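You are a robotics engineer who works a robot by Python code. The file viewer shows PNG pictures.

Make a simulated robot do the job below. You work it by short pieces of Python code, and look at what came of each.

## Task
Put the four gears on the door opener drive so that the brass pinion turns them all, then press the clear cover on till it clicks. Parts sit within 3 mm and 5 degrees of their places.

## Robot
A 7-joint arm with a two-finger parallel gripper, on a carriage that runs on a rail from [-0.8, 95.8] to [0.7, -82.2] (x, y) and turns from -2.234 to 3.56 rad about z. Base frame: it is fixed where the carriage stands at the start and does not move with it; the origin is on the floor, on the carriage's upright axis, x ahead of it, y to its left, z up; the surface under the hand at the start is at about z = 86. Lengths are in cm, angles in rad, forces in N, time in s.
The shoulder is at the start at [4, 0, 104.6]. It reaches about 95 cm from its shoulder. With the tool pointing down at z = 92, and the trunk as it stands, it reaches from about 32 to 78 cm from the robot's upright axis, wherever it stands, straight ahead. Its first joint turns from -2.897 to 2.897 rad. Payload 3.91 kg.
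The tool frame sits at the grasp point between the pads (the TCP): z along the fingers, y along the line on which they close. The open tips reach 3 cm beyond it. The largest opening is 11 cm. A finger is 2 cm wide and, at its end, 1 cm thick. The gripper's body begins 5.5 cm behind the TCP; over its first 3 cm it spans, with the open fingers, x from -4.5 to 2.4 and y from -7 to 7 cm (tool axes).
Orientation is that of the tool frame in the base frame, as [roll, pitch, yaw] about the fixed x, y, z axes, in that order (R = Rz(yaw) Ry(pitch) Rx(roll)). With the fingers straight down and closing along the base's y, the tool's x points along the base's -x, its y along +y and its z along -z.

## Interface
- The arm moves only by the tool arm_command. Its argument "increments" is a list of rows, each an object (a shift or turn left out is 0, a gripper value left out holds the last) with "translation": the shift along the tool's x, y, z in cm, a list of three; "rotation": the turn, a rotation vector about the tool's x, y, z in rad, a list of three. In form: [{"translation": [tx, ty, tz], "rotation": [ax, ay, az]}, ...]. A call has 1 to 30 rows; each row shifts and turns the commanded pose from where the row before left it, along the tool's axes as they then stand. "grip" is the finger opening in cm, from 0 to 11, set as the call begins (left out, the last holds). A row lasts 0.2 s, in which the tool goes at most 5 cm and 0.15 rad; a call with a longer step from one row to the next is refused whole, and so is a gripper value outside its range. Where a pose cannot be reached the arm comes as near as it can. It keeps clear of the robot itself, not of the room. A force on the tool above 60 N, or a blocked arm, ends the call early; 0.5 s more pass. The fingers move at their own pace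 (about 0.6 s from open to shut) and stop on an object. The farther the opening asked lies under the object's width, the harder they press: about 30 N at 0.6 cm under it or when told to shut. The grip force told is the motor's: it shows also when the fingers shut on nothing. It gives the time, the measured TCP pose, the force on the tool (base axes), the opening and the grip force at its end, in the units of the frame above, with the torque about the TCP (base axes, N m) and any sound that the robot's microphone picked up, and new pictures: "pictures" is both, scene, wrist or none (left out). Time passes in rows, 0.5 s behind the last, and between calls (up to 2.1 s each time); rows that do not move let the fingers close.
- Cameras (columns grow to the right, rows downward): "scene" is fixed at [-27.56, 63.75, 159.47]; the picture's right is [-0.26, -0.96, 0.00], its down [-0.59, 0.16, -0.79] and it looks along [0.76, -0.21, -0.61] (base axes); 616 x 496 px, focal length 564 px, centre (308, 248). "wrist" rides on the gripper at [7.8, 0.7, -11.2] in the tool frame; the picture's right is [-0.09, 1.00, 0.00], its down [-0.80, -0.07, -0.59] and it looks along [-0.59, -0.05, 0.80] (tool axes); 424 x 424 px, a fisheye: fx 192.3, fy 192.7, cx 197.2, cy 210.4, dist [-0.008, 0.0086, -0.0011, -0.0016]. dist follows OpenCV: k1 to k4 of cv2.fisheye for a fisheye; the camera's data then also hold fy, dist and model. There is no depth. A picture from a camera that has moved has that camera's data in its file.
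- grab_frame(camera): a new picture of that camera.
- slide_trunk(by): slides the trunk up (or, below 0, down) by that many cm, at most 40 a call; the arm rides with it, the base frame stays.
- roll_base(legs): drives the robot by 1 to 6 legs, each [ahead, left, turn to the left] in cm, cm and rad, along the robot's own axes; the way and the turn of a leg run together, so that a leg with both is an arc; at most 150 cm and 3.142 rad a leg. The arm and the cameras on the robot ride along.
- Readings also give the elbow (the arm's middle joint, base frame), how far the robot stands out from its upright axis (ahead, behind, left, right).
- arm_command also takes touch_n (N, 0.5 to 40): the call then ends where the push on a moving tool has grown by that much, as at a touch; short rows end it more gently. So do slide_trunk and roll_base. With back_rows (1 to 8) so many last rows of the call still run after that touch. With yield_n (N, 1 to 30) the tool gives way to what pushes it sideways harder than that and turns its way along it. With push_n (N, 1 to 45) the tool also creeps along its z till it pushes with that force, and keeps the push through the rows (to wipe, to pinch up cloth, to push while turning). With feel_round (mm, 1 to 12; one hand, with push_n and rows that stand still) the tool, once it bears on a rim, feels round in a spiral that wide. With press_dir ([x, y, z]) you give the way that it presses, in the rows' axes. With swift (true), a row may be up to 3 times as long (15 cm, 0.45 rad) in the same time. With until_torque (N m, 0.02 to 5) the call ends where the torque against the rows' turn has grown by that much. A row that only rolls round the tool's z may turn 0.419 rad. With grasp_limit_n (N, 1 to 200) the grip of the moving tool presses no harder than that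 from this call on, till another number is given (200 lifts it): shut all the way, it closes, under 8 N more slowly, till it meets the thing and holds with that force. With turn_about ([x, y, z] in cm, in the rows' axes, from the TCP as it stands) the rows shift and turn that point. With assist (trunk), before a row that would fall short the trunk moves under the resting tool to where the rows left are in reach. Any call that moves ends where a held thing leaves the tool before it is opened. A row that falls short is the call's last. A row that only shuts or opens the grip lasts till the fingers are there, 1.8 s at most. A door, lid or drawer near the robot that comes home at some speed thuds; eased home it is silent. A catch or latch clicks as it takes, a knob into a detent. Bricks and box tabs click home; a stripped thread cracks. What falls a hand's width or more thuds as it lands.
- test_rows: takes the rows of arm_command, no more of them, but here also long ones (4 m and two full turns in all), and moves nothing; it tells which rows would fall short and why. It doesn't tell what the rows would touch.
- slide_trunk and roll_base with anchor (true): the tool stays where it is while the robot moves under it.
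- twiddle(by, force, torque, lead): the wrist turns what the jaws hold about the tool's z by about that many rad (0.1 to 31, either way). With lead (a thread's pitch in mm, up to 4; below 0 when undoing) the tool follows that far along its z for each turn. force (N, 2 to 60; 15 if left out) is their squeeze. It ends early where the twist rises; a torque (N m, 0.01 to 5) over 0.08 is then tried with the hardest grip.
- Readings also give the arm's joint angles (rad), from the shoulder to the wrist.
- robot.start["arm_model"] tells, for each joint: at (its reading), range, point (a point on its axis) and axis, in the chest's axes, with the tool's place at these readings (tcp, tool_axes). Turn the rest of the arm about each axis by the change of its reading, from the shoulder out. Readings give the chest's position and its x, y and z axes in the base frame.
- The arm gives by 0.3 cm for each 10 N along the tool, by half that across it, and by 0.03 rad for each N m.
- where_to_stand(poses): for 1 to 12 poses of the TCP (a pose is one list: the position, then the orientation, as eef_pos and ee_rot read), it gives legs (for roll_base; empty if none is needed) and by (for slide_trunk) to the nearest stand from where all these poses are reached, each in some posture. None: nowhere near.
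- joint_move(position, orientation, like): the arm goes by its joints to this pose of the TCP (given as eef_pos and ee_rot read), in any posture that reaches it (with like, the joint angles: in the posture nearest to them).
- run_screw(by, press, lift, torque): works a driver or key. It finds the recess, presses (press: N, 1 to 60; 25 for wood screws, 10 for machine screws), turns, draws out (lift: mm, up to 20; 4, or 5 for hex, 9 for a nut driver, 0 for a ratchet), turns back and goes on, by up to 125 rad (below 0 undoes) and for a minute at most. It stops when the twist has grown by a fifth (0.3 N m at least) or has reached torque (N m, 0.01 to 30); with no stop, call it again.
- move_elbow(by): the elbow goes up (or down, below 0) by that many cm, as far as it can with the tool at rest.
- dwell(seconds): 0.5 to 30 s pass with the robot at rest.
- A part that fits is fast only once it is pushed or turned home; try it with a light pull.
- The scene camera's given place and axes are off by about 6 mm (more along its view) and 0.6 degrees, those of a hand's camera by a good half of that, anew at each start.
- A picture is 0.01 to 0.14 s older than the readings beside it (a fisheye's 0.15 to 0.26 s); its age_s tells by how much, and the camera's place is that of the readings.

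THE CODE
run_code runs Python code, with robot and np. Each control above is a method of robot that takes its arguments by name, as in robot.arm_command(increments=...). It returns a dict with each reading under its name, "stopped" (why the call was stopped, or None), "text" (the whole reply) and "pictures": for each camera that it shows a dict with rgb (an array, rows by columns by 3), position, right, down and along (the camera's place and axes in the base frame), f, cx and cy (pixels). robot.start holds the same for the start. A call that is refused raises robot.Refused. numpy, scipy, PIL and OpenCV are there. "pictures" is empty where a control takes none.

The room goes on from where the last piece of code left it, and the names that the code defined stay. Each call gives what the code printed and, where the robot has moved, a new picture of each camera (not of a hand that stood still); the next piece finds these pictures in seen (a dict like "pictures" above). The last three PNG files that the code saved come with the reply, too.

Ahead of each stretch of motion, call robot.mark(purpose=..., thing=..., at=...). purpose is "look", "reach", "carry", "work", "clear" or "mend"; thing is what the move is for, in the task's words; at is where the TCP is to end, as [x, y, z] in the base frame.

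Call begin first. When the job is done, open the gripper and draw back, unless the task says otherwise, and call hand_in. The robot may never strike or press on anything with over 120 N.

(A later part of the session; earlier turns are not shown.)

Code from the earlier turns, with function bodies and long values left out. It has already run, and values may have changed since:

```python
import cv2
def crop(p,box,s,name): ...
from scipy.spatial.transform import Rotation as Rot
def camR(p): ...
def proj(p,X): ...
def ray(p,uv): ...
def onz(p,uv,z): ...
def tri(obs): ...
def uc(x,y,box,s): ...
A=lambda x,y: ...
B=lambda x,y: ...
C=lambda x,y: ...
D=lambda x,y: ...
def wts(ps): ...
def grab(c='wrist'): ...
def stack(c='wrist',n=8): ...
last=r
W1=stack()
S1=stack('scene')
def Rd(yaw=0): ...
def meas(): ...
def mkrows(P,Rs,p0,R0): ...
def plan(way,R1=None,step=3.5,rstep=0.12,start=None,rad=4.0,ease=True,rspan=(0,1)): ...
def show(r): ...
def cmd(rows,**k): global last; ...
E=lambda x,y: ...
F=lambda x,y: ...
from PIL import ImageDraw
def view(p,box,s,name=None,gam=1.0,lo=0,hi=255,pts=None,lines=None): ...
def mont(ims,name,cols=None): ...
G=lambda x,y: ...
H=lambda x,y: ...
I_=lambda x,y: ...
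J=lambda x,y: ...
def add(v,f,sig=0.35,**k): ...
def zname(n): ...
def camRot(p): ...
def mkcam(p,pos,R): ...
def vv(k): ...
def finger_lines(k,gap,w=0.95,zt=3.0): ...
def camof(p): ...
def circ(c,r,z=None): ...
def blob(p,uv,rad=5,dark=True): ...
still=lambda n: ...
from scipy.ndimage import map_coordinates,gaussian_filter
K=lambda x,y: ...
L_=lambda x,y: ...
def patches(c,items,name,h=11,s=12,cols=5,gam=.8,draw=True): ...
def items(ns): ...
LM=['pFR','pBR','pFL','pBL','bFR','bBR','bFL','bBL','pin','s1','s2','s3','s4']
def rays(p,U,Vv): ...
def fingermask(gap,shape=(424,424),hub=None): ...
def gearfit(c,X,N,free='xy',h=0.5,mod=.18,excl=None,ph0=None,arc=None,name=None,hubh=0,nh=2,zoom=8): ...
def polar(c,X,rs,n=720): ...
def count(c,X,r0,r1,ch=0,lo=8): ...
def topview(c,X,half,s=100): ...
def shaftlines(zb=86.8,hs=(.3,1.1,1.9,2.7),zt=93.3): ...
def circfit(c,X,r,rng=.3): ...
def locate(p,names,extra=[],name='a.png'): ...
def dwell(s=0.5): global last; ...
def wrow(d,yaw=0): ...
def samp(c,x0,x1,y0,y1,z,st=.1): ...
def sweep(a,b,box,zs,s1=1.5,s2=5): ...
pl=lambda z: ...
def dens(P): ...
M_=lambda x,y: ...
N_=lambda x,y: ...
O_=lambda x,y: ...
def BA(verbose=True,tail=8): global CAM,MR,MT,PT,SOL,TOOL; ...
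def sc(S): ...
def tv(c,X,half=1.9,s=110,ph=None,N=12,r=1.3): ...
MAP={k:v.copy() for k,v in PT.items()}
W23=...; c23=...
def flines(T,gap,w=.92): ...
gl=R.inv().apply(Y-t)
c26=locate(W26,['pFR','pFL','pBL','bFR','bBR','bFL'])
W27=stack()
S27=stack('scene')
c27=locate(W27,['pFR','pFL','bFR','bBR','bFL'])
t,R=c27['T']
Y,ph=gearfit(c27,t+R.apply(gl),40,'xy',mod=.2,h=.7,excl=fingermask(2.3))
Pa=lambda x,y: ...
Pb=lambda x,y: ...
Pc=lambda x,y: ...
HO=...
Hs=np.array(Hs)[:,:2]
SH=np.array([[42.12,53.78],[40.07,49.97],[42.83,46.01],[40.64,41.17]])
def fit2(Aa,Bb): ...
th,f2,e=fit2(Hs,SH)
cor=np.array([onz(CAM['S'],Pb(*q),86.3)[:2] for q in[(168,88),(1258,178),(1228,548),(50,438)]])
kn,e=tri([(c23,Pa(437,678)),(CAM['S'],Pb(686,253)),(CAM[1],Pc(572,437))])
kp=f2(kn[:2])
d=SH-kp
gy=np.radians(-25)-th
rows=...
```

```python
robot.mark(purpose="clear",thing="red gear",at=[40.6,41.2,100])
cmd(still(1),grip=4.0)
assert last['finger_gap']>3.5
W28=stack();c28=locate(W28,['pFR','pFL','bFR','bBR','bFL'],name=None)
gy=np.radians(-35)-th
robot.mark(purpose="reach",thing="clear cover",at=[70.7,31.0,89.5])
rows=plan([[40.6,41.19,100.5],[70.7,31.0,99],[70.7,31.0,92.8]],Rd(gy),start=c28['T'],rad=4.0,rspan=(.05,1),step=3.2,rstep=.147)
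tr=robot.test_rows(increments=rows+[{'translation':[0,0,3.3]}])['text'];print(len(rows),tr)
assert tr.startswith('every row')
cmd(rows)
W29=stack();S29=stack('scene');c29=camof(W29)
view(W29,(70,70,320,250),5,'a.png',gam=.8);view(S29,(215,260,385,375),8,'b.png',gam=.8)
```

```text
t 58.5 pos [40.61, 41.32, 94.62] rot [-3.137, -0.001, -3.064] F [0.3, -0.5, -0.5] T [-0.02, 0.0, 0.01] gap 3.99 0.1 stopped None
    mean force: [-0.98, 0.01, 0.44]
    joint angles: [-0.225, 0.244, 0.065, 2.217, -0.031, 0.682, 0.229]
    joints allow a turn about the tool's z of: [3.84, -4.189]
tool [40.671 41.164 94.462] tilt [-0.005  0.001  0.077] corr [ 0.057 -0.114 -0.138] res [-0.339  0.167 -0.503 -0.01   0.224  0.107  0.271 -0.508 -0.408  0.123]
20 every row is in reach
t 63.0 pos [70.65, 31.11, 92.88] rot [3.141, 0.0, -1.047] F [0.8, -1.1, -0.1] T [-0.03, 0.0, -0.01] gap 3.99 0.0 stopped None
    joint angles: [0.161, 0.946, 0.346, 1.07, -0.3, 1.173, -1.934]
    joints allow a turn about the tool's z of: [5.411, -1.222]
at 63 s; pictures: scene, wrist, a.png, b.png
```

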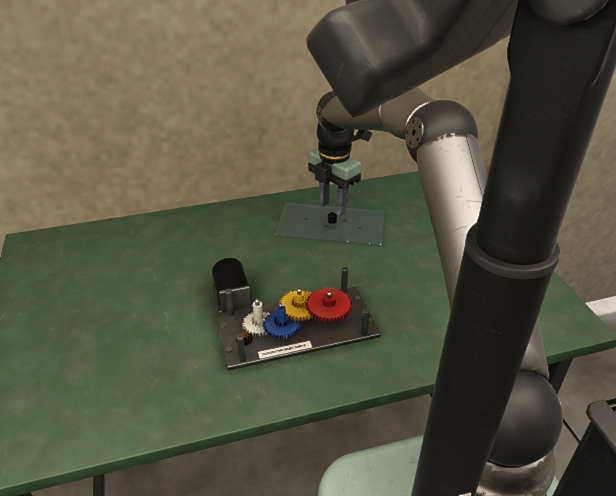

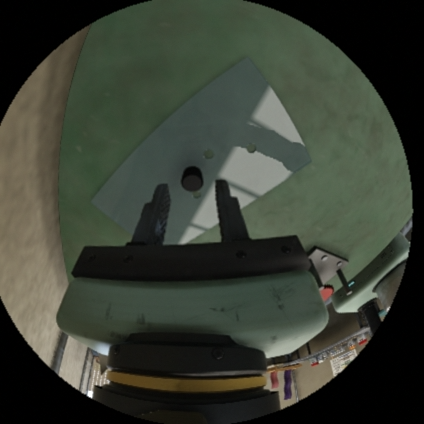

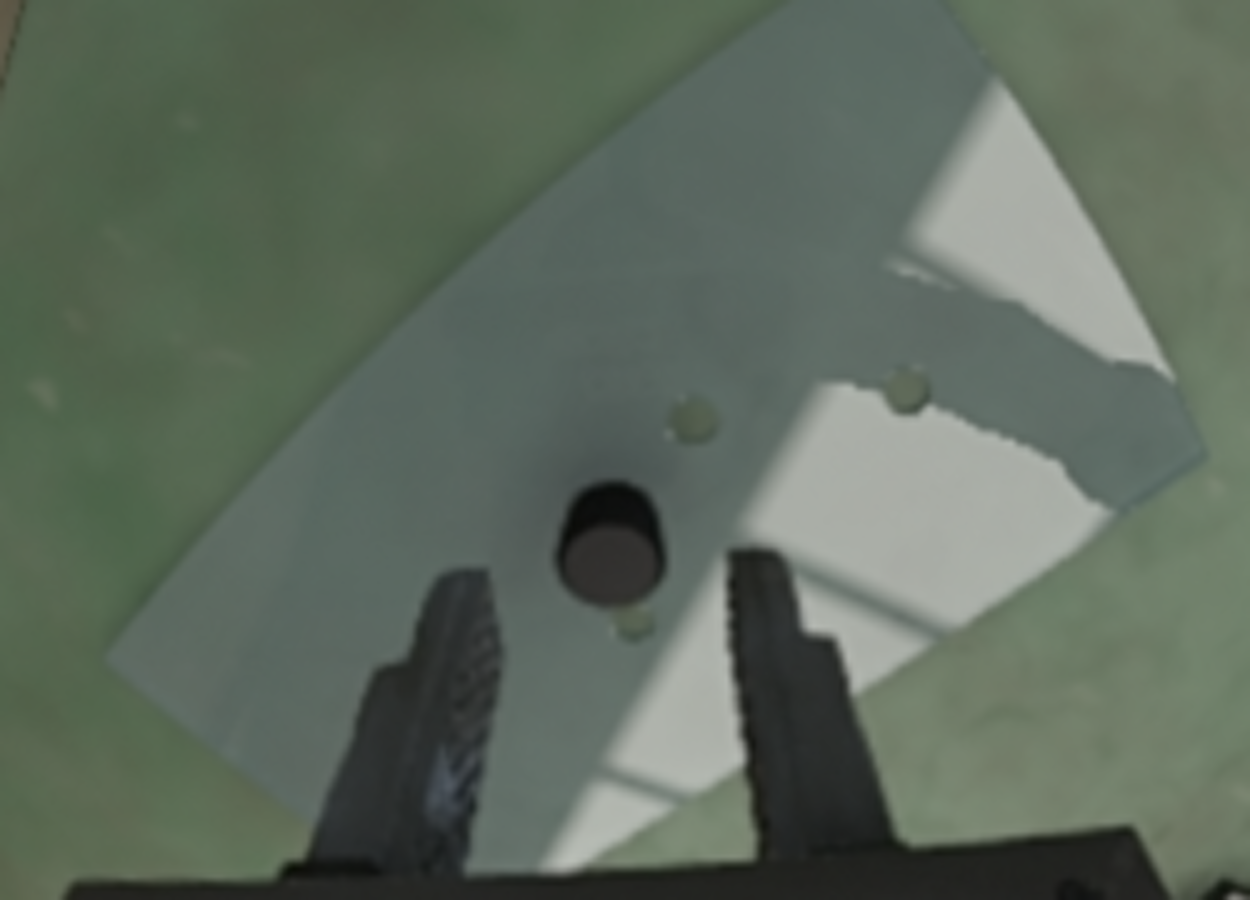

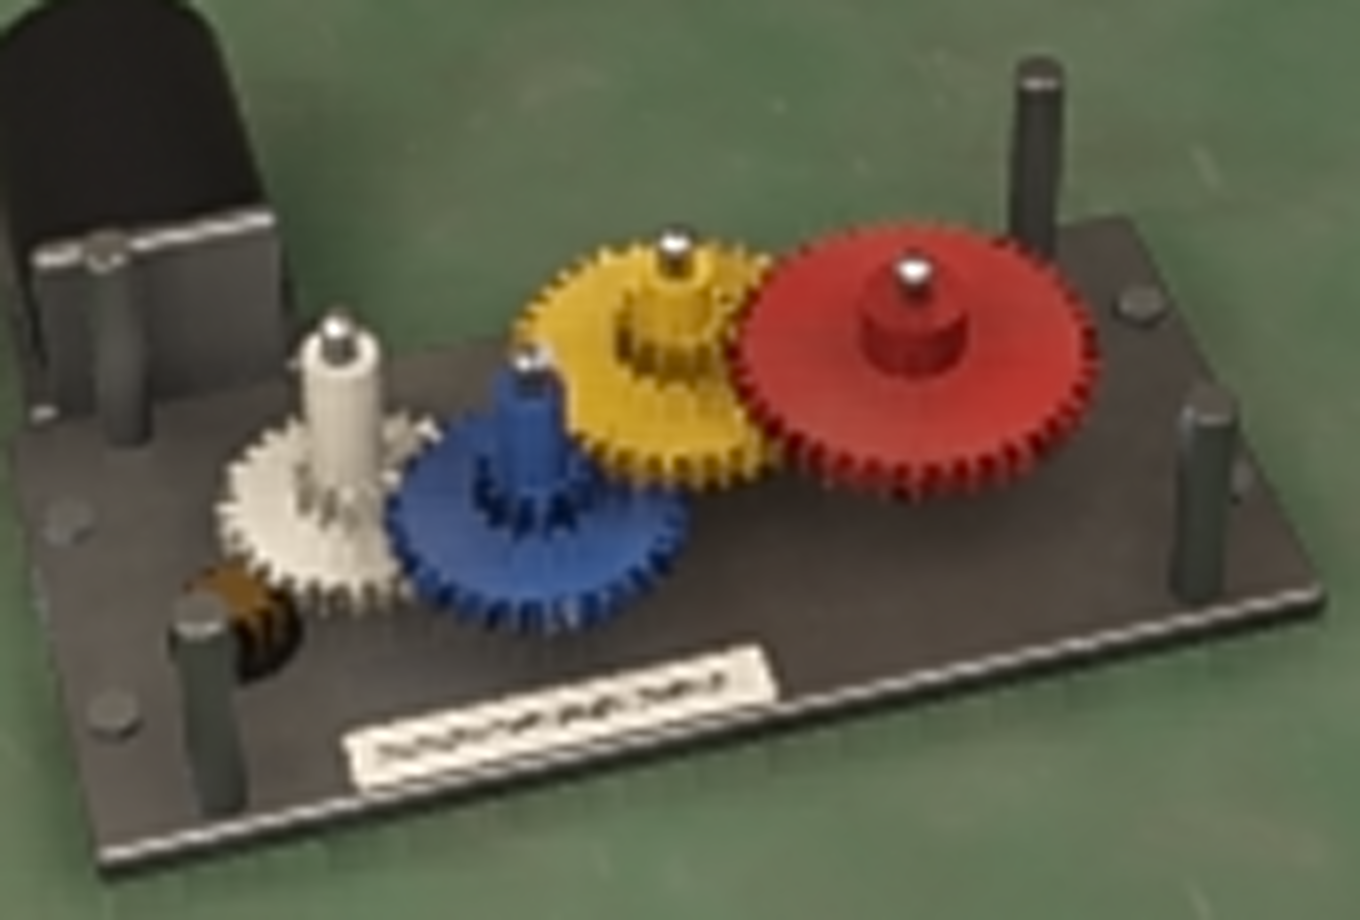

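```python
Qa=lambda x,y:uc(x,y,(70,70),5)
t29,R29=c29['T'];print(t29)
for n,q in(('h1',(907,390)),('h2',(693,420)),('h3',(633,621))):
    a,b,c=HO[n];print(n,*tri([(c29,Qa(*q)),(CAM['S'],Pb(*b)),(CAM[1],Pc(*c))]),onz(c29,Qa(*q),86.1))
for z in(87.7,87.9,88.1):
    k=circfit(c29,onz(c29,Qa(612,563),z),1.0,rng=.15);print(k,R29.inv().apply(k-t29))
k=circfit(c29,onz(c29,Qa(612,563),87.9),1.0,rng=.15)
Ls=[circ(k,1.0),circ(k,1.0,86.3)]
mont([view(c29,(170,145,220,205),12,lo=0,hi=130,lines=Ls),view(sc(S29),(305,180,355,240),12,lo=0,hi=130,lines=Ls+flines(c29['T'],4))],'a.png')
mont([view(W29,(228,45,268,85),12,lo=30,hi=130),view(W29,(285,140,325,180),12,lo=30,hi=150),view(W29,(80,180,120,220),12,lo=30,hi=130)],'b.png')
```

```text
[70.659 31.059 92.854]
h1 [66.598 25.845 86.282] [array([ 0.7, -0.6]), array([-0.1, -0.2]), array([ 0.3, -0.1])] [66.555 25.967 86.1  ]
h2 [70.105 28.357 86.293] [array([ 1. , -0.9]), array([-0.1, -0.3]), array([ 0.3, -0.1])] [70.112 28.538 86.1  ]
h3 [69.184 33.069 86.31 ] [array([ 1. , -0.9]), array([ 0. , -0.5]), array([ 0.5, -0.1])] [69.177 33.341 86.1  ]
[70.474 31.488 87.7  ] [-0.46  -0.058  5.154]
[70.512 31.385 87.9  ] [-0.352 -0.039  4.954]
[70.6   31.296 88.1  ] [-0.232 -0.07   4.754]
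at 63 s; pictures: a.png, b.png
```

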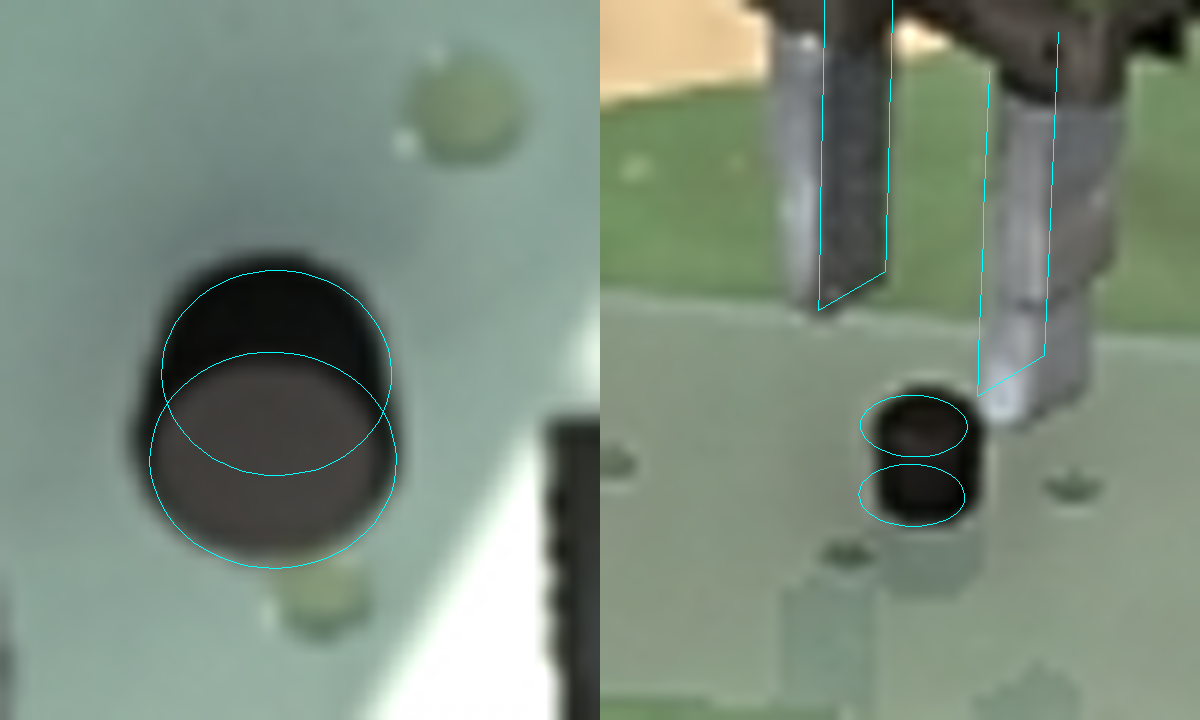

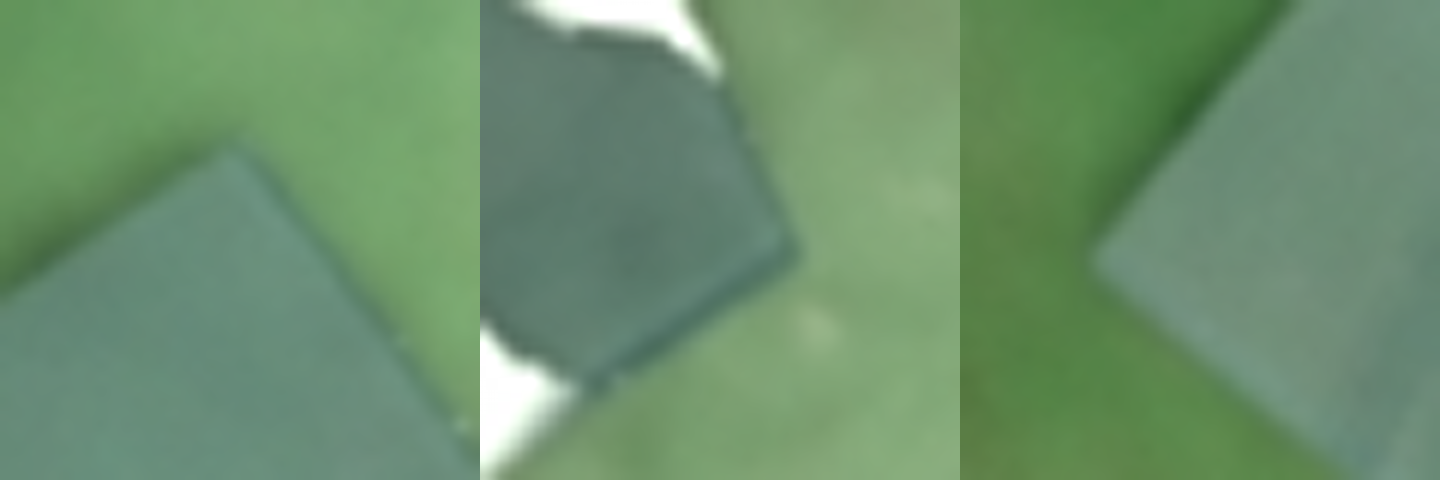

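```python
tg=t29+R29.apply([-.28,-.04,0]);print(tg)
cmd(plan([[tg[0],tg[1],t29[2]-1.2],[tg[0],tg[1],t29[2]-3.15]],Rd(gy),step=1.2,start=c29['T'],rad=1),grip=3.5,touch_n=5)
W30=stack();S30=stack('scene');c30=camof(W30);t30,R30=c30['T'];print(t30,(R30*Rd(gy).inv()).as_rotvec())
k=np.r_[t30[:2],87.95];Ls=[circ(k,1.0),circ(k,1.0,86.3)]
mont([view(c30,(165,160,215,220),12,lo=0,hi=130,lines=Ls),view(sc(S30),(305,185,355,245),12,lo=0,hi=130,lines=Ls+flines(c30['T'],3.5))],'a.png')
view(W30,(70,40,340,250),5,'b.png',lo=20,hi=150)
```

```text
[70.553 31.322 92.854]
t 64.6 pos [70.55, 31.32, 89.6] rot [3.141, 0.001, -1.047] F [0.6, 0.7, 0.4] T [0.0, 0.0, 0.02] gap 3.51 0.0 stopped None
    joint angles: [0.155, 0.981, 0.337, 1.093, -0.311, 1.115, -1.923]
    joints allow a turn about the tool's z of: [5.585, -1.222]
[70.572 31.31  89.608] [ 0.     0.001 -0.003]
at 65 s; pictures: scene, wrist, a.png, b.png
```

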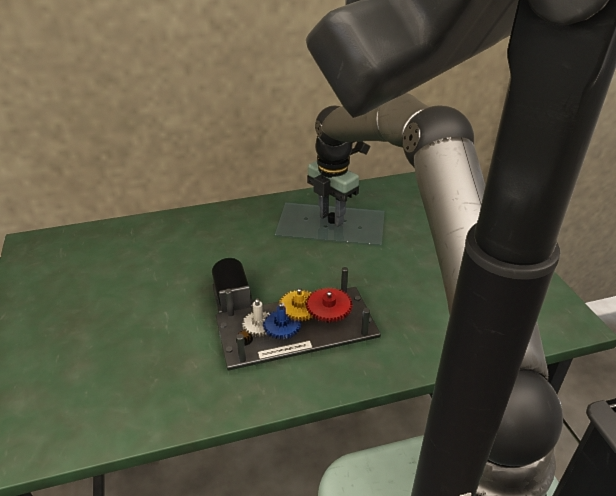

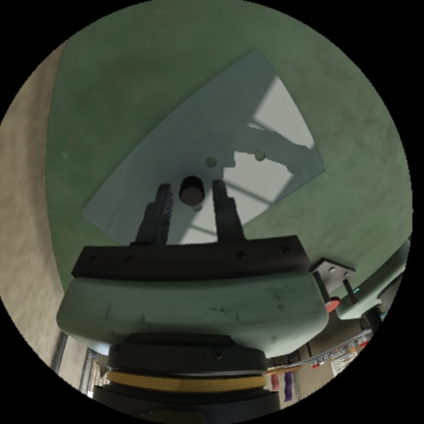

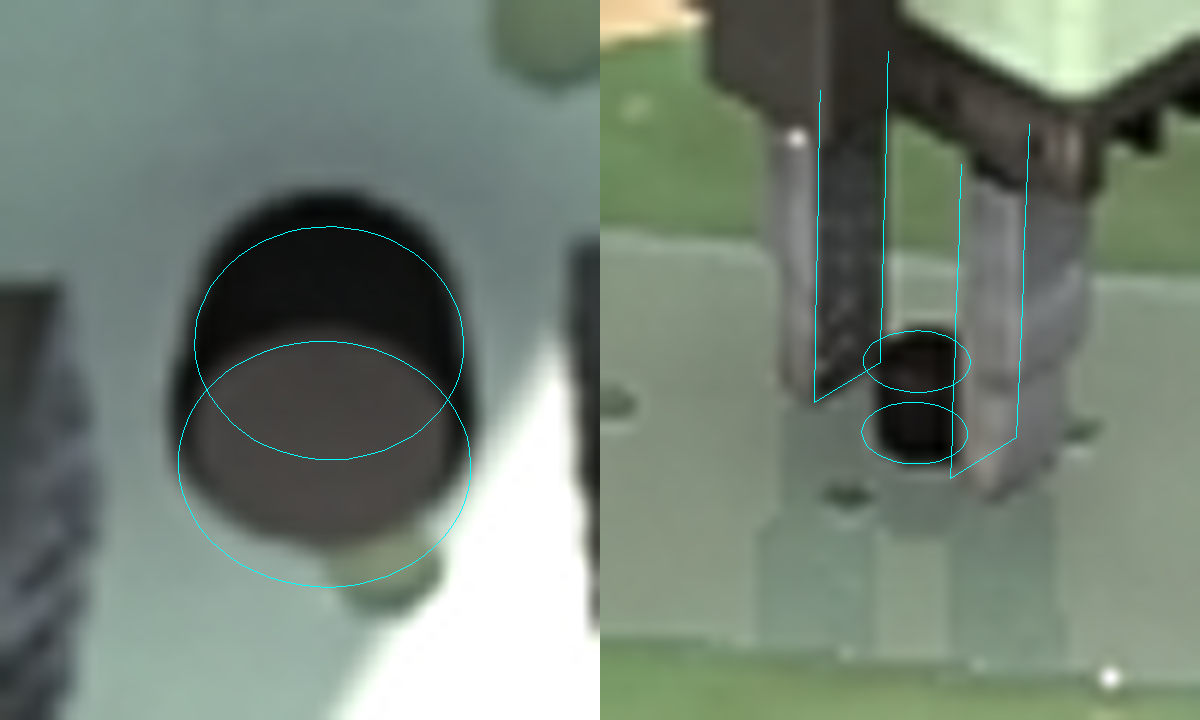

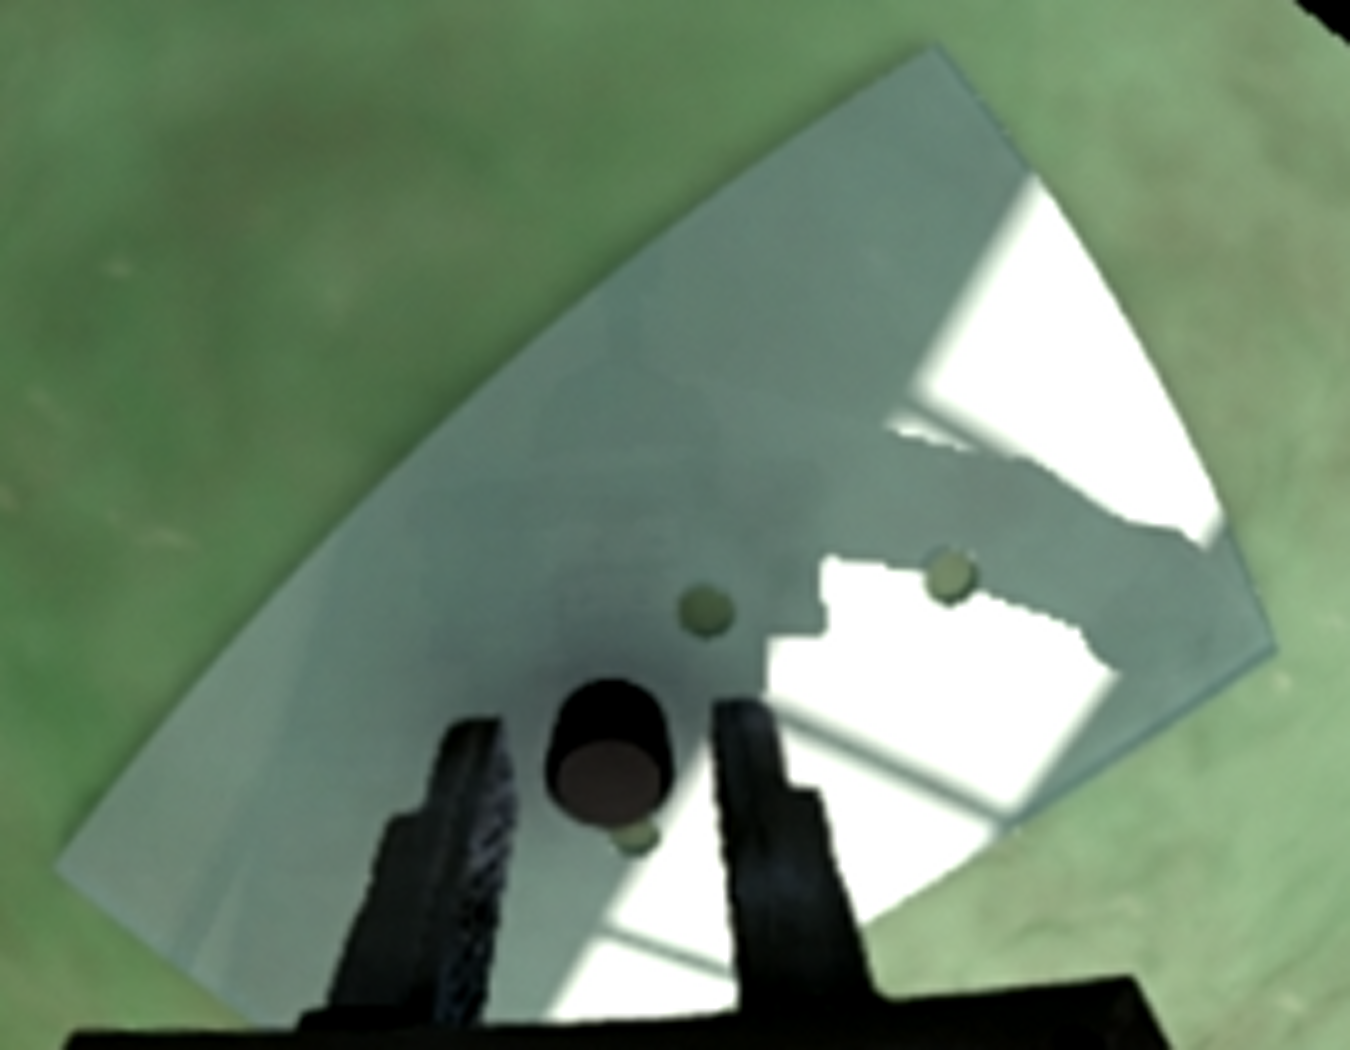

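```python
cmd(still(3),grip=0)
W31=stack()
def toolcam(p): q=dict(CAM['W']);q['avg']=p['avg'];q['rgb']=p['rgb'];return q
Ra=lambda x,y:uc(x,y,(70,40),5)
def blueness(p): a=p['avg'];return (a[...,2]-.7*a[...,1]-.3*a[...,0])/(a.mean(2)+10)
def edgepts(c,P,Q,img,n=40,fr=(.03,.97),w=4,mask=None):
    out=[]
    for s in np.linspace(*fr,n):
        X=P+(Q-P)*s;u=proj(c,X)[0];d=proj(c,X+(Q-P)*.01)[0]-u;d/=np.linalg.norm(d);nn=np.array([-d[1],d[0]]);k=np.arange(-w,w+.01,.1)
        if mask is not None and mask[int(u[1]),int(u[0])]:continue
        pr=np.mean([map_coordinates(img,(u+d*j+nn*k[:,None]).T[::-1],order=1) for j in(-1,0,1)],0);g=np.abs(gaussian_filter(pr,7,order=1));i=np.argmax(g)
        out.append(u+nn*k[i])
    return np.array(out)
def linefit(P):
    m=np.ones(len(P),bool)
    for i in range(4):
        c=P[m].mean(0);d=np.linalg.svd(P[m]-c)[2][0];e=(P-c)@[-d[1],d[0]];m=np.abs(e)<=max(2*np.median(np.abs(e))*1.5,.02)
    return c,d,e[m].std()
def inter(a,b): s=np.linalg.solve(np.c_[a[1],-b[1]],b[0]-a[0]);return a[0]+a[1]*s[0]
def holeblob(p,uv,rad=8):
    q={'avg':blueness(p)[...,None]};return blob(q,uv,rad)
def coverfit(p,cs,hs,z,gap,img=None):
    c=toolcam(p);img=blueness(p) if img is None else img;A_,B_,C_=[onz(c,u,z) for u in cs];D_=A_+C_-B_;mk=cv2.dilate(fingermask(gap).astype(np.uint8),np.ones((7,7),np.uint8))>0
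    Ls=[linefit(np.array([onz(c,u,z)[:2] for u in edgepts(c,P,Q,img,mask=mk)])) for P,Q in((D_,A_),(A_,B_),(B_,C_),(C_,D_))]
    cs2=[inter(Ls[i],Ls[i+1]) for i in range(3)]
    H_=np.array([onz(c,holeblob(p,u)[0],z)[:2] for u in hs])
    ang=[np.degrees(np.arctan2(l[1][1],l[1][0]))%90 for l in Ls]
    e1=(cs2[1]-cs2[0]);Lg=np.linalg.norm(e1);e1/=Lg;e2=np.array([-e1[1],e1[0]])
    print('angles',np.round(ang,2),'rms',np.round([l[2] for l in Ls],3),'size',Lg,np.linalg.norm(cs2[2]-cs2[1]),'centre',(cs2[0]+cs2[2])/2)
    print(' holes',H_.ravel(),'d',np.linalg.norm(np.diff(H_,axis=0),axis=1),'in cover',((H_-(cs2[0]+cs2[2])/2)@np.c_[e2,e1]).ravel(),[round(holeblob(p,u)[1],2) for u in hs])
    return np.array(cs2),H_
coverfit(W29,[(91,201.5),(247.5,56.5),(311.5,160.5)],[Qa(907,390),Qa(693,420)],6.6,4)
coverfit(W30,[Ra(53,866),Ra(935,42),Ra(1277,650)],[Ra(951,577),Ra(706,610)],3.4,3.5)
CS,HH=coverfit(W31,[Ra(53,866),Ra(935,42),Ra(1277,650)],[Ra(951,577),Ra(706,610)],3.4,1.9)
pc=np.mean([MAP[n][:2] for n in LM[:4]],0);a=.0083;print(pc,((SH-pc)@np.array([[np.cos(a),-np.sin(a)],[np.sin(a),np.cos(a)]])).ravel())
view(W31,(165,135,285,225),11,'b.png',lo=10,hi=170)
```

```text
t 65.5 pos [70.56, 31.32, 89.6] rot [3.141, 0.0, -1.039] F [-0.4, -0.4, 0.4] T [-0.01, 0.01, -0.01] gap 2.07 29.3 stopped None
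    mean force: [0.07, 0.0, -0.08]
    joint angles: [0.155, 0.983, 0.339, 1.091, -0.312, 1.117, -1.93]
    joints allow a turn about the tool's z of: [5.585, -1.222]
angles [54.21 54.3  54.11 53.99] rms [0.006 0.007 0.022 0.025] size 23.74714224732525 13.066535195246118 centre [-0.719  0.051]
 holes [2.383 6.048 1.953 1.736] d [4.332] in cover [ 0.98   6.68  -1.187  2.928] [np.float64(4.17), np.float64(4.28)]
angles [54.61 54.25 54.09 53.67] rms [0.01  0.007 0.018 0.014] size 23.12919814009589 12.7094095890044 centre [-0.198  0.137]
 holes [2.806 5.986 2.398 1.781] d [4.225] in cover [ 0.979  6.502 -1.147  2.851] [np.float64(4.67), np.float64(4.7)]
angles [54.43 54.7  54.56 54.01] rms [0.005 0.007 0.02  0.011] size 23.615842348966694 12.907393464740482 centre [-0.409  0.082]
 holes [2.58  6.108 2.191 1.807] d [4.319] in cover [ 1.043  6.646 -1.126  2.91 ] [np.float64(4.78), np.float64(4.86)]
[41.184 47.069] [ 0.992  6.703 -1.09   2.91   1.637 -1.073 -0.593 -5.894]
at 66 s; pictures: scene, wrist, b.png
```

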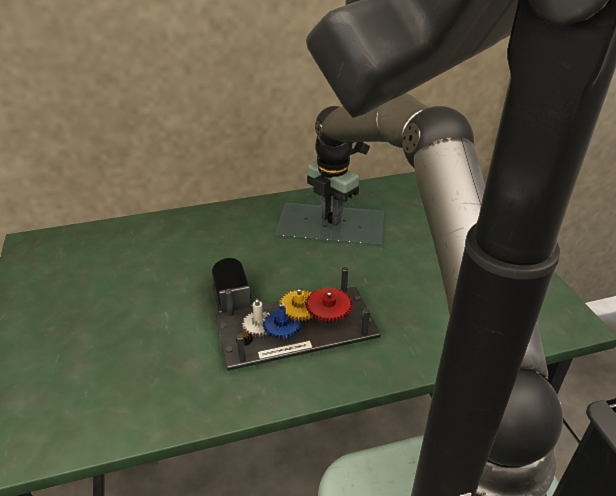

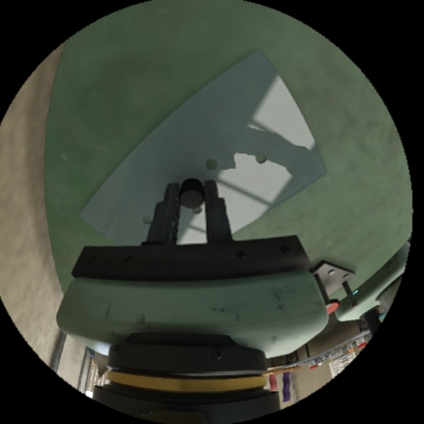

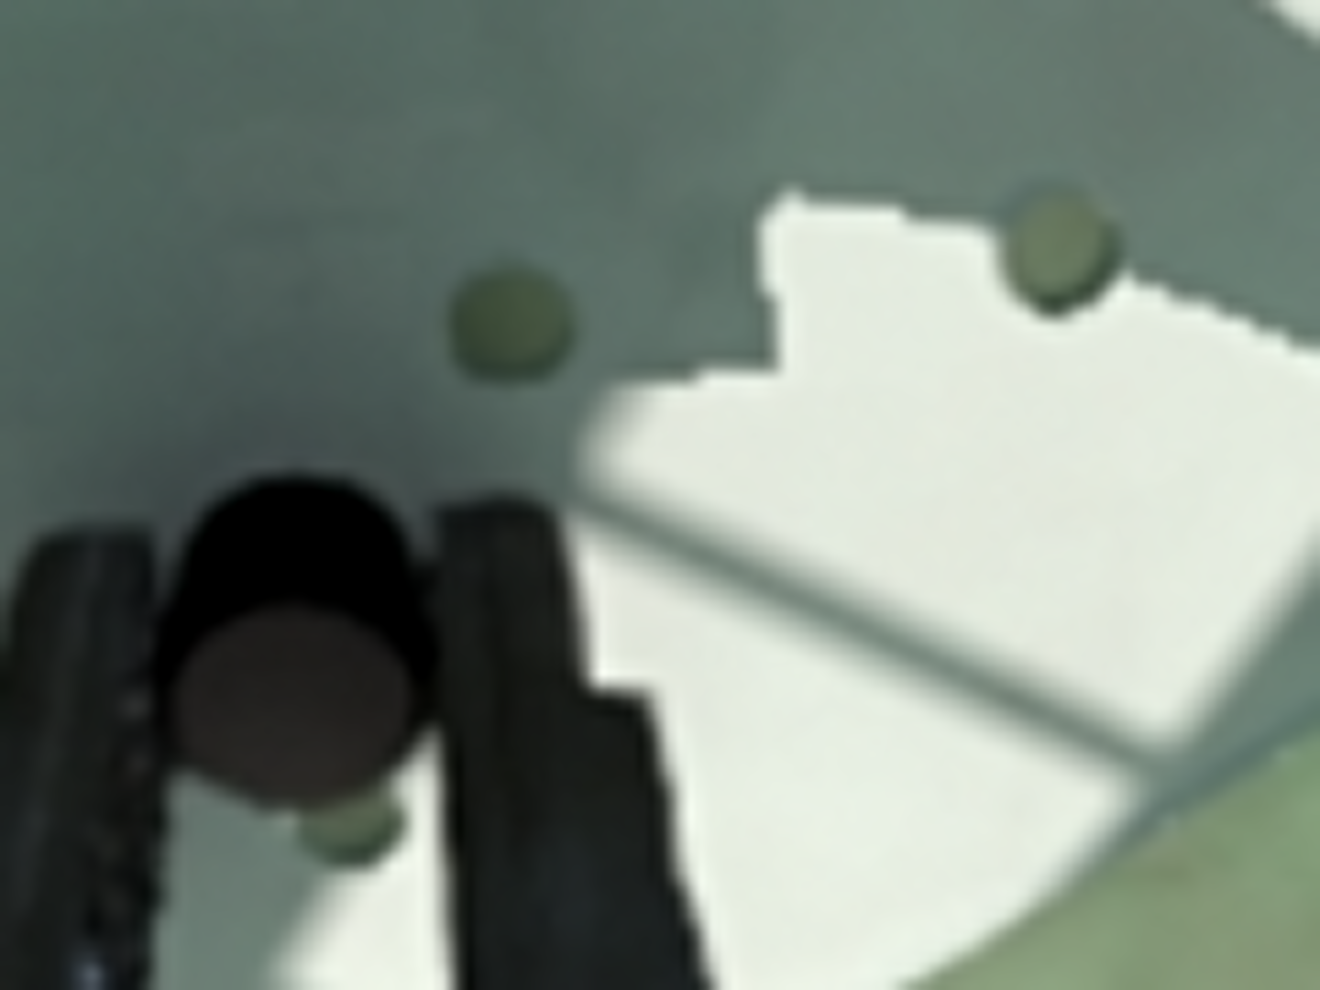

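```python
W32=stack()
def coverpose(p,img=None,z=3.45,hs=None):
    cs=[Ra(53,866),Ra(935,42),Ra(1277,650)];hs=hs or [Ra(951,577),Ra(706,610),(146,220)]
    for i in range(2):
        CS,HH=coverfit(p,cs,hs,z,2.05,img);cs=proj(toolcam(p),np.c_[CS,[z]*3])
        if i==0: z=(z-MT[2])*np.linalg.norm(SH[0]-SH[3])/np.linalg.norm(HH[0]-HH[2])+MT[2]
    th,f,e=fit2(HH*[-1,1],SH[[0,1,3]]);print('z',z,'yaw',np.degrees(th),'tcp',f([0,0]),e.ravel());return z,CS,HH,th,f([0,0])
def holeblob(p,uv,rad=7):
    b=blueness(p).copy();b[p['avg'].mean(2)<45]=np.nan;m=np.hypot(*(np.mgrid[:424,:424]-np.array(uv)[::-1,None,None]))<9;b[np.isnan(b)]=np.nanpercentile(b[m],75)
    return blob({'avg':b[...,None]},uv,rad)
zc,CS,HH,thc,tc=coverpose(W32)
c=toolcam(W32)
patches(c,[('h%d'%i,np.r_[h,zc],.45) for i,h in enumerate(HH)],'a.png',s=18)
t,R=camof(W32)['T']
rows=plan([[t[0],t[1],101.5],[tc[0],tc[1],101.5],[tc[0],tc[1],98.4]],Rd(thc),start=(t,R),rad=5,step=3.0,rstep=.148,rspan=(.1,.97),ease=True)
print(len(rows),max(np.linalg.norm(r['rotation']) for r in rows),robot.test_rows(increments=rows)['text'])
def walk(rows,T):
    p,R=T;out=[]
    for r in rows: p=p+R.apply(r['translation']);R=R*Rot.from_rotvec(r['rotation']);out.append((p,R))
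    return out
C4=np.c_[np.vstack([CS,CS[0]+CS[2]-CS[1]]),[zc+.3]*4]
for p,R_ in walk(rows,(t,R)):
    q=p+R_.apply(C4);print(p,round(np.degrees((R_*Rd(0).inv()).as_rotvec()[2])),q.min(0),q.max(0)[:2])
```

```text
angles [54.26 54.69 54.62 54.  ] rms [0.005 0.006 0.02  0.012] size 23.70617985384331 12.951318593203808 centre [-0.444  0.074]
 holes [ 2.562  6.126  2.171  1.806 -3.321 -5.041] d [4.337 8.777] in cover [ 1.045  6.677 -1.133  2.925 -0.608 -5.836] [np.float64(4.74), np.float64(4.58), np.float64(3.17)]
angles [54.52 54.68 54.65 54.14] rms [0.009 0.007 0.018 0.017] size 23.904375402370317 13.100981374004345 centre [-0.543  0.066]
 holes [ 2.527  6.156  2.133  1.81  -3.391 -5.077] d [4.363 8.829] in cover [ 1.016  6.744 -1.175  2.971 -0.649 -5.843] [np.float64(4.74), np.float64(4.58), np.float64(3.17)]
z 3.5388090593336763 yaw -34.56862941362025 tcp [40.745 47.274] [ 0.037 -0.004 -0.054  0.005  0.017 -0.001]
28 0.14701417757755073 every row is in reach
[70.554 31.299 90.277] 120 [59.345 18.151 86.434] [81.095 45.318]
[70.554 31.299 91.171] 120 [59.345 18.151 87.329] [81.095 45.318]
[70.554 31.299 92.261] 120 [59.345 18.151 88.419] [81.095 45.318]
[70.554 31.299 93.529] 120 [59.345 18.151 89.687] [81.095 45.318]
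[70.554 31.299 94.96 ] 117 [58.943 18.13  91.118] [81.545 45.373]
[70.552 31.3   96.538] 111 [58.24  18.202 92.695] [82.345 45.364]
[70.388 31.388 98.231] 105 [57.476 18.538 94.389] [82.895 45.258]
[69.727 31.743 99.876] 98 [56.368 19.346 96.033] [82.81 45.2 ]
[ 68.405  32.451 101.032] 90 [54.796 20.738 97.189] [81.878 45.252]
[ 66.696  33.367 101.47 ] 82 [53.072 22.578 97.627] [80.332 45.252]
[ 64.876  34.342 101.5  ] 74 [51.501 24.716 97.657] [78.417 45.052]
[ 63.012  35.341 101.5  ] 66 [50.165 27.1   97.657] [76.18  44.629]
[ 61.12   36.355 101.5  ] 58 [49.079 29.695 97.657] [73.631 44.004]
[ 59.214  37.376 101.5  ] 49 [46.998 30.168 97.657] [72.038 45.495]
[ 57.308  38.398 101.5  ] 41 [44.503 29.571 97.657] [70.848 48.036]
[ 55.416  39.412 101.5  ] 32 [42.299 29.167 97.658] [69.378 50.352]
[ 53.552  40.41  101.5  ] 24 [40.401 28.981 97.658] [67.64  52.406]
[ 51.732  41.386 101.5  ] 16 [38.808 29.027 97.658] [65.662 54.174]
[ 49.969  42.331 101.5  ] 8 [37.508 29.304 97.659] [63.484 55.647]
[ 48.278  43.237 101.5  ] 1 [36.477 29.795 97.659] [61.161 56.829]
[ 46.672  44.097 101.5  ] -6 [35.685 30.472 97.66 ] [58.753 57.737]
[ 45.167  44.904 101.5  ] -13 [35.094 31.296 97.66 ] [56.327 58.399]
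[ 43.777  45.649 101.5  ] -19 [34.67  32.221 97.66 ] [53.953 58.849]
[ 42.523  46.321 101.38 ] -25 [34.384 33.189 97.541] [51.705 59.122]
[ 41.53   46.853 100.827] -30 [34.312 34.087 96.988] [49.757 59.199]
[40.983 47.146 99.944] -34 [34.6   34.771 96.105] [48.341 59.028]
[40.788 47.251 99.081] -35 [34.566 34.957 95.242] [47.978 59.038]
[40.745 47.274 98.4  ] -35 [34.524 34.979 94.561] [47.936 59.061]
at 66 s; pictures: scene, wrist, a.png
```

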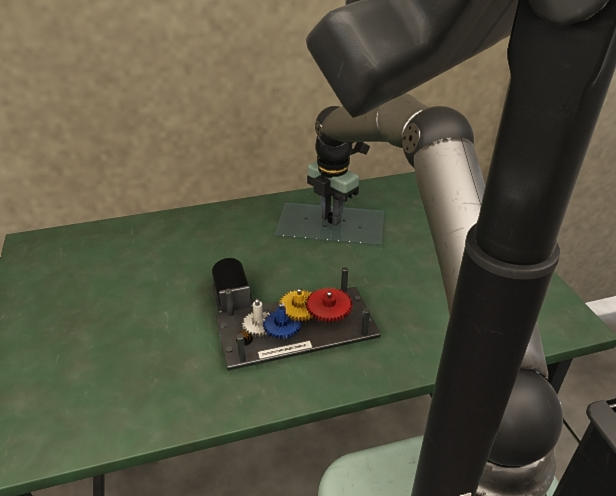

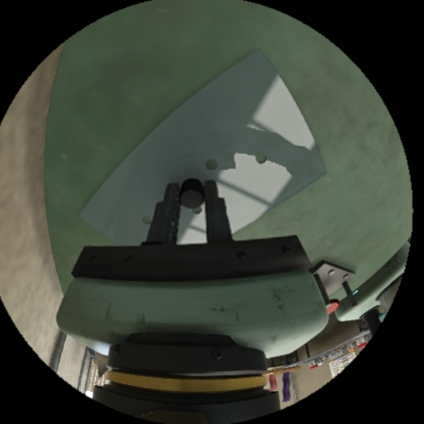

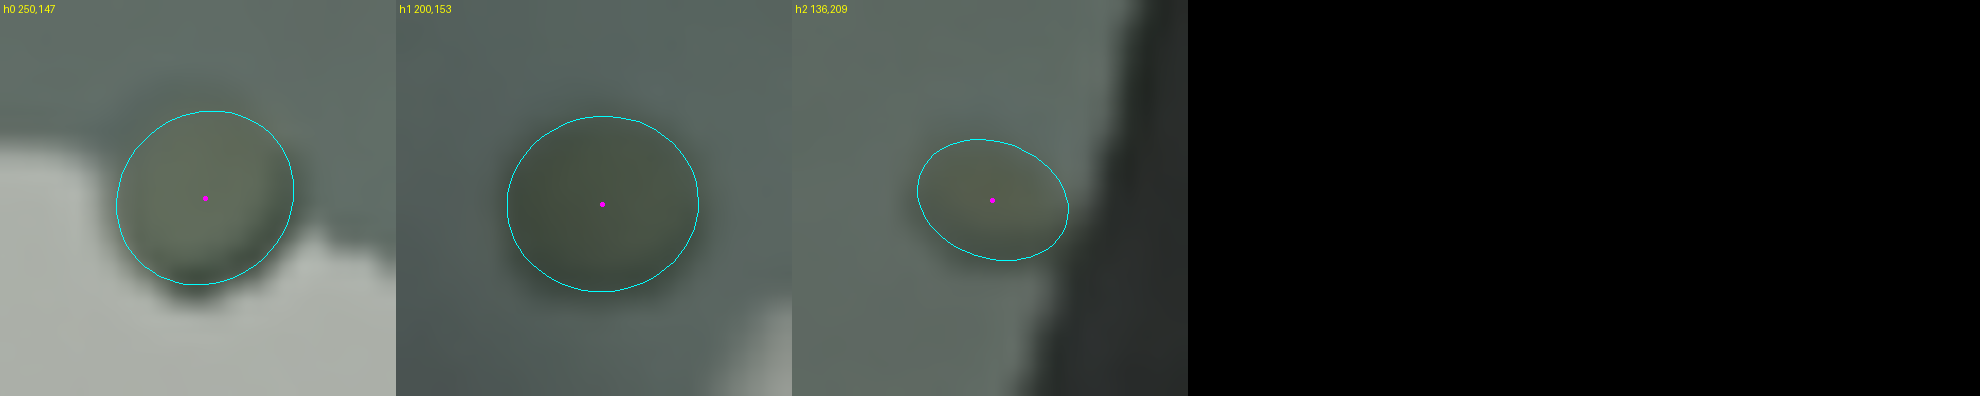

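```python
robot.mark(purpose="carry",thing="clear cover",at=[40.75,47.27,96.3])
yc=np.radians(-34.8)
rows=plan([[t[0],t[1],101.5],[tc[0]+.03,tc[1],101.5],[tc[0]+.03,tc[1],98.5]],Rd(yc),start=(t,R),rad=5,step=3.0,rstep=.149,rspan=(.1,.97),ease=True)
cmd(rows+still(1))
W33=stack();S33=stack('scene');c33=camof(W33)
view(c33,(70,40,340,250),5,'a.png',gam=.8,pts=[MAP[n] for n in LM]);view(S33,(205,240,395,375),7,'b.png',gam=.8)
```

```text
t 71.5 pos [40.93, 47.37, 98.56] rot [3.135, -0.005, 2.531] F [0.6, 0.0, -1.6] T [0.01, -0.01, 0.0] gap 2.07 29.9 stopped None
    joint angles: [-0.447, 0.216, -0.026, 2.108, 0.019, 0.815, 1.012]
    joints allow a turn about the tool's z of: [2.094, -5.061]
at 72 s; pictures: scene, wrist, a.png, b.png
```

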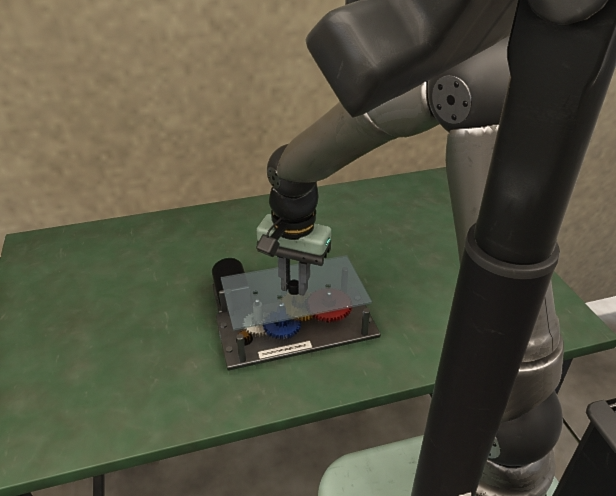

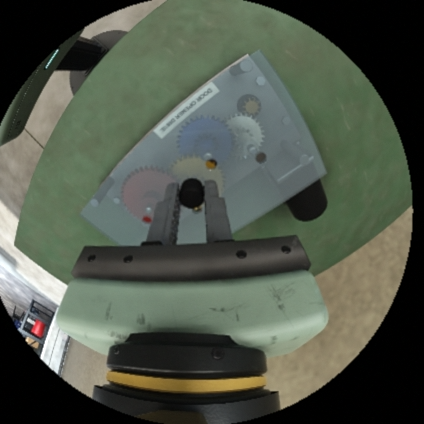

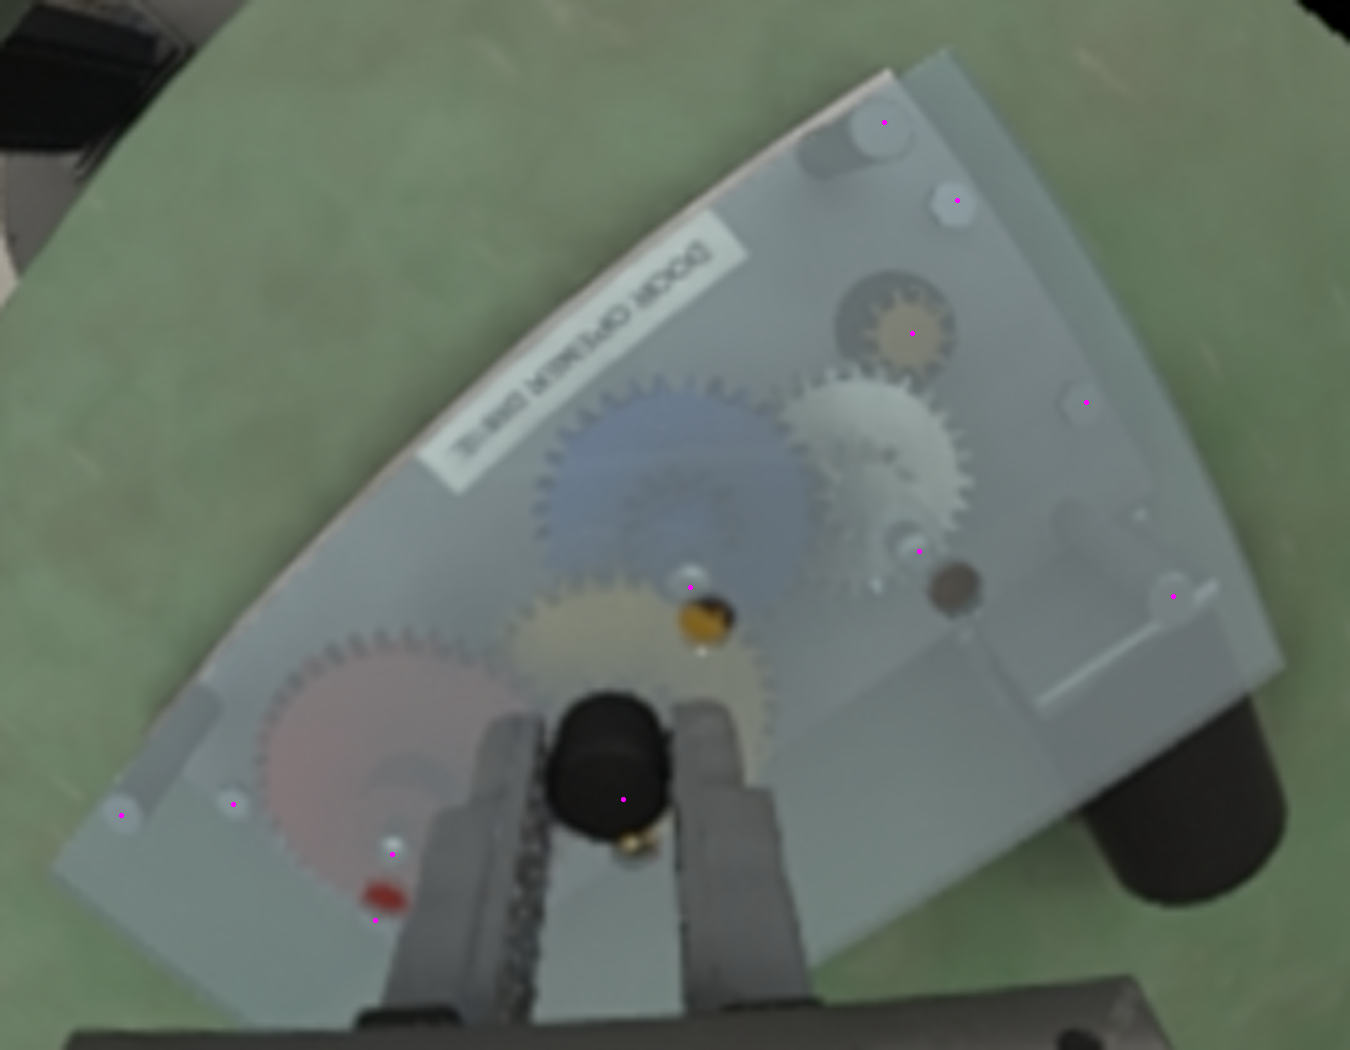

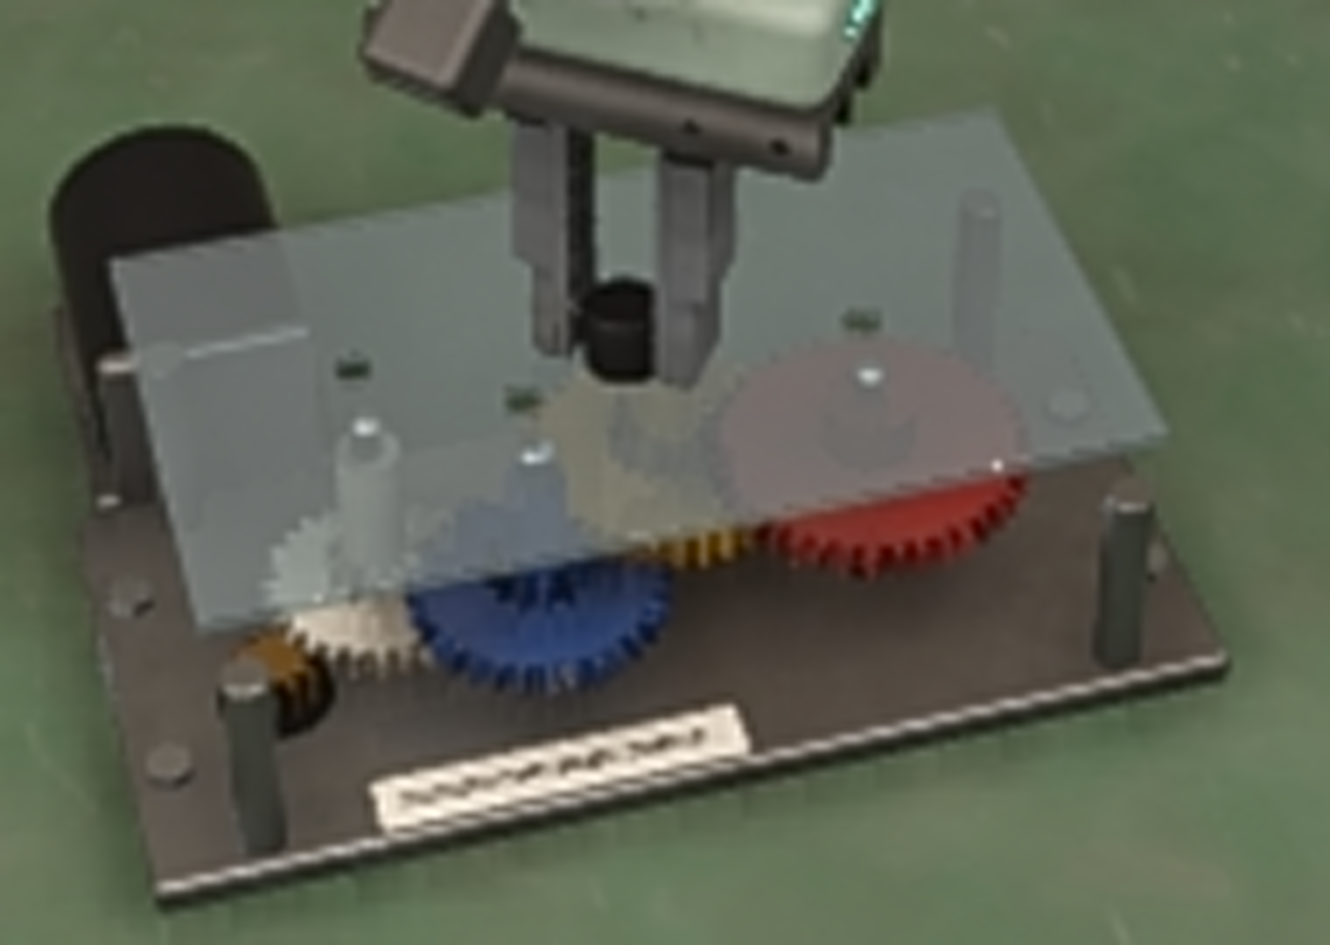

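```python
W34=stack();S34=stack('scene');print(np.abs(W34['avg']-W33['avg']).mean())
c34=locate(W34,['pFR','pFL','pBL','bFR','bFL','bBL'],name='c.png')
def tiles(p,us,h=14,s=14,lo=20,hi=170):
    ims=[]
    for u in us:
        b=(int(u[0])-h,int(u[1])-h,int(u[0])+h,int(u[1])+h);im=view(p,b,s,lo=lo,hi=hi);ImageDraw.Draw(im).text((3,3),'%d,%d'%b[:2],fill=(255,255,0));ims.append(im)
    return ims
us=[(82,213),(259,52),(325,172),(261,157),(211,163),(147,219)]
mont(tiles(W32,us[:3])+tiles(W34,us[:3])+tiles(W32,us[3:])+tiles(W34,us[3:]),'a.png',3)
mont(tiles(S34,[(222,278),(346,257),(370,301),(235,329),(256,296),(280,300),(328,289),(294,288)],h=12),'b.png',4)
```

```text
5.061890908686365
tool [40.935 47.353 98.604] tilt [ 0.009  0.003 -0.611] corr [0.039 0.02  0.03 ] res [ 0.051  0.236 -0.133  3.296  0.079  0.013 -0.16   0.021  0.262 -0.804  0.333 -0.395]
at 72 s; pictures: c.png, a.png, b.png
```

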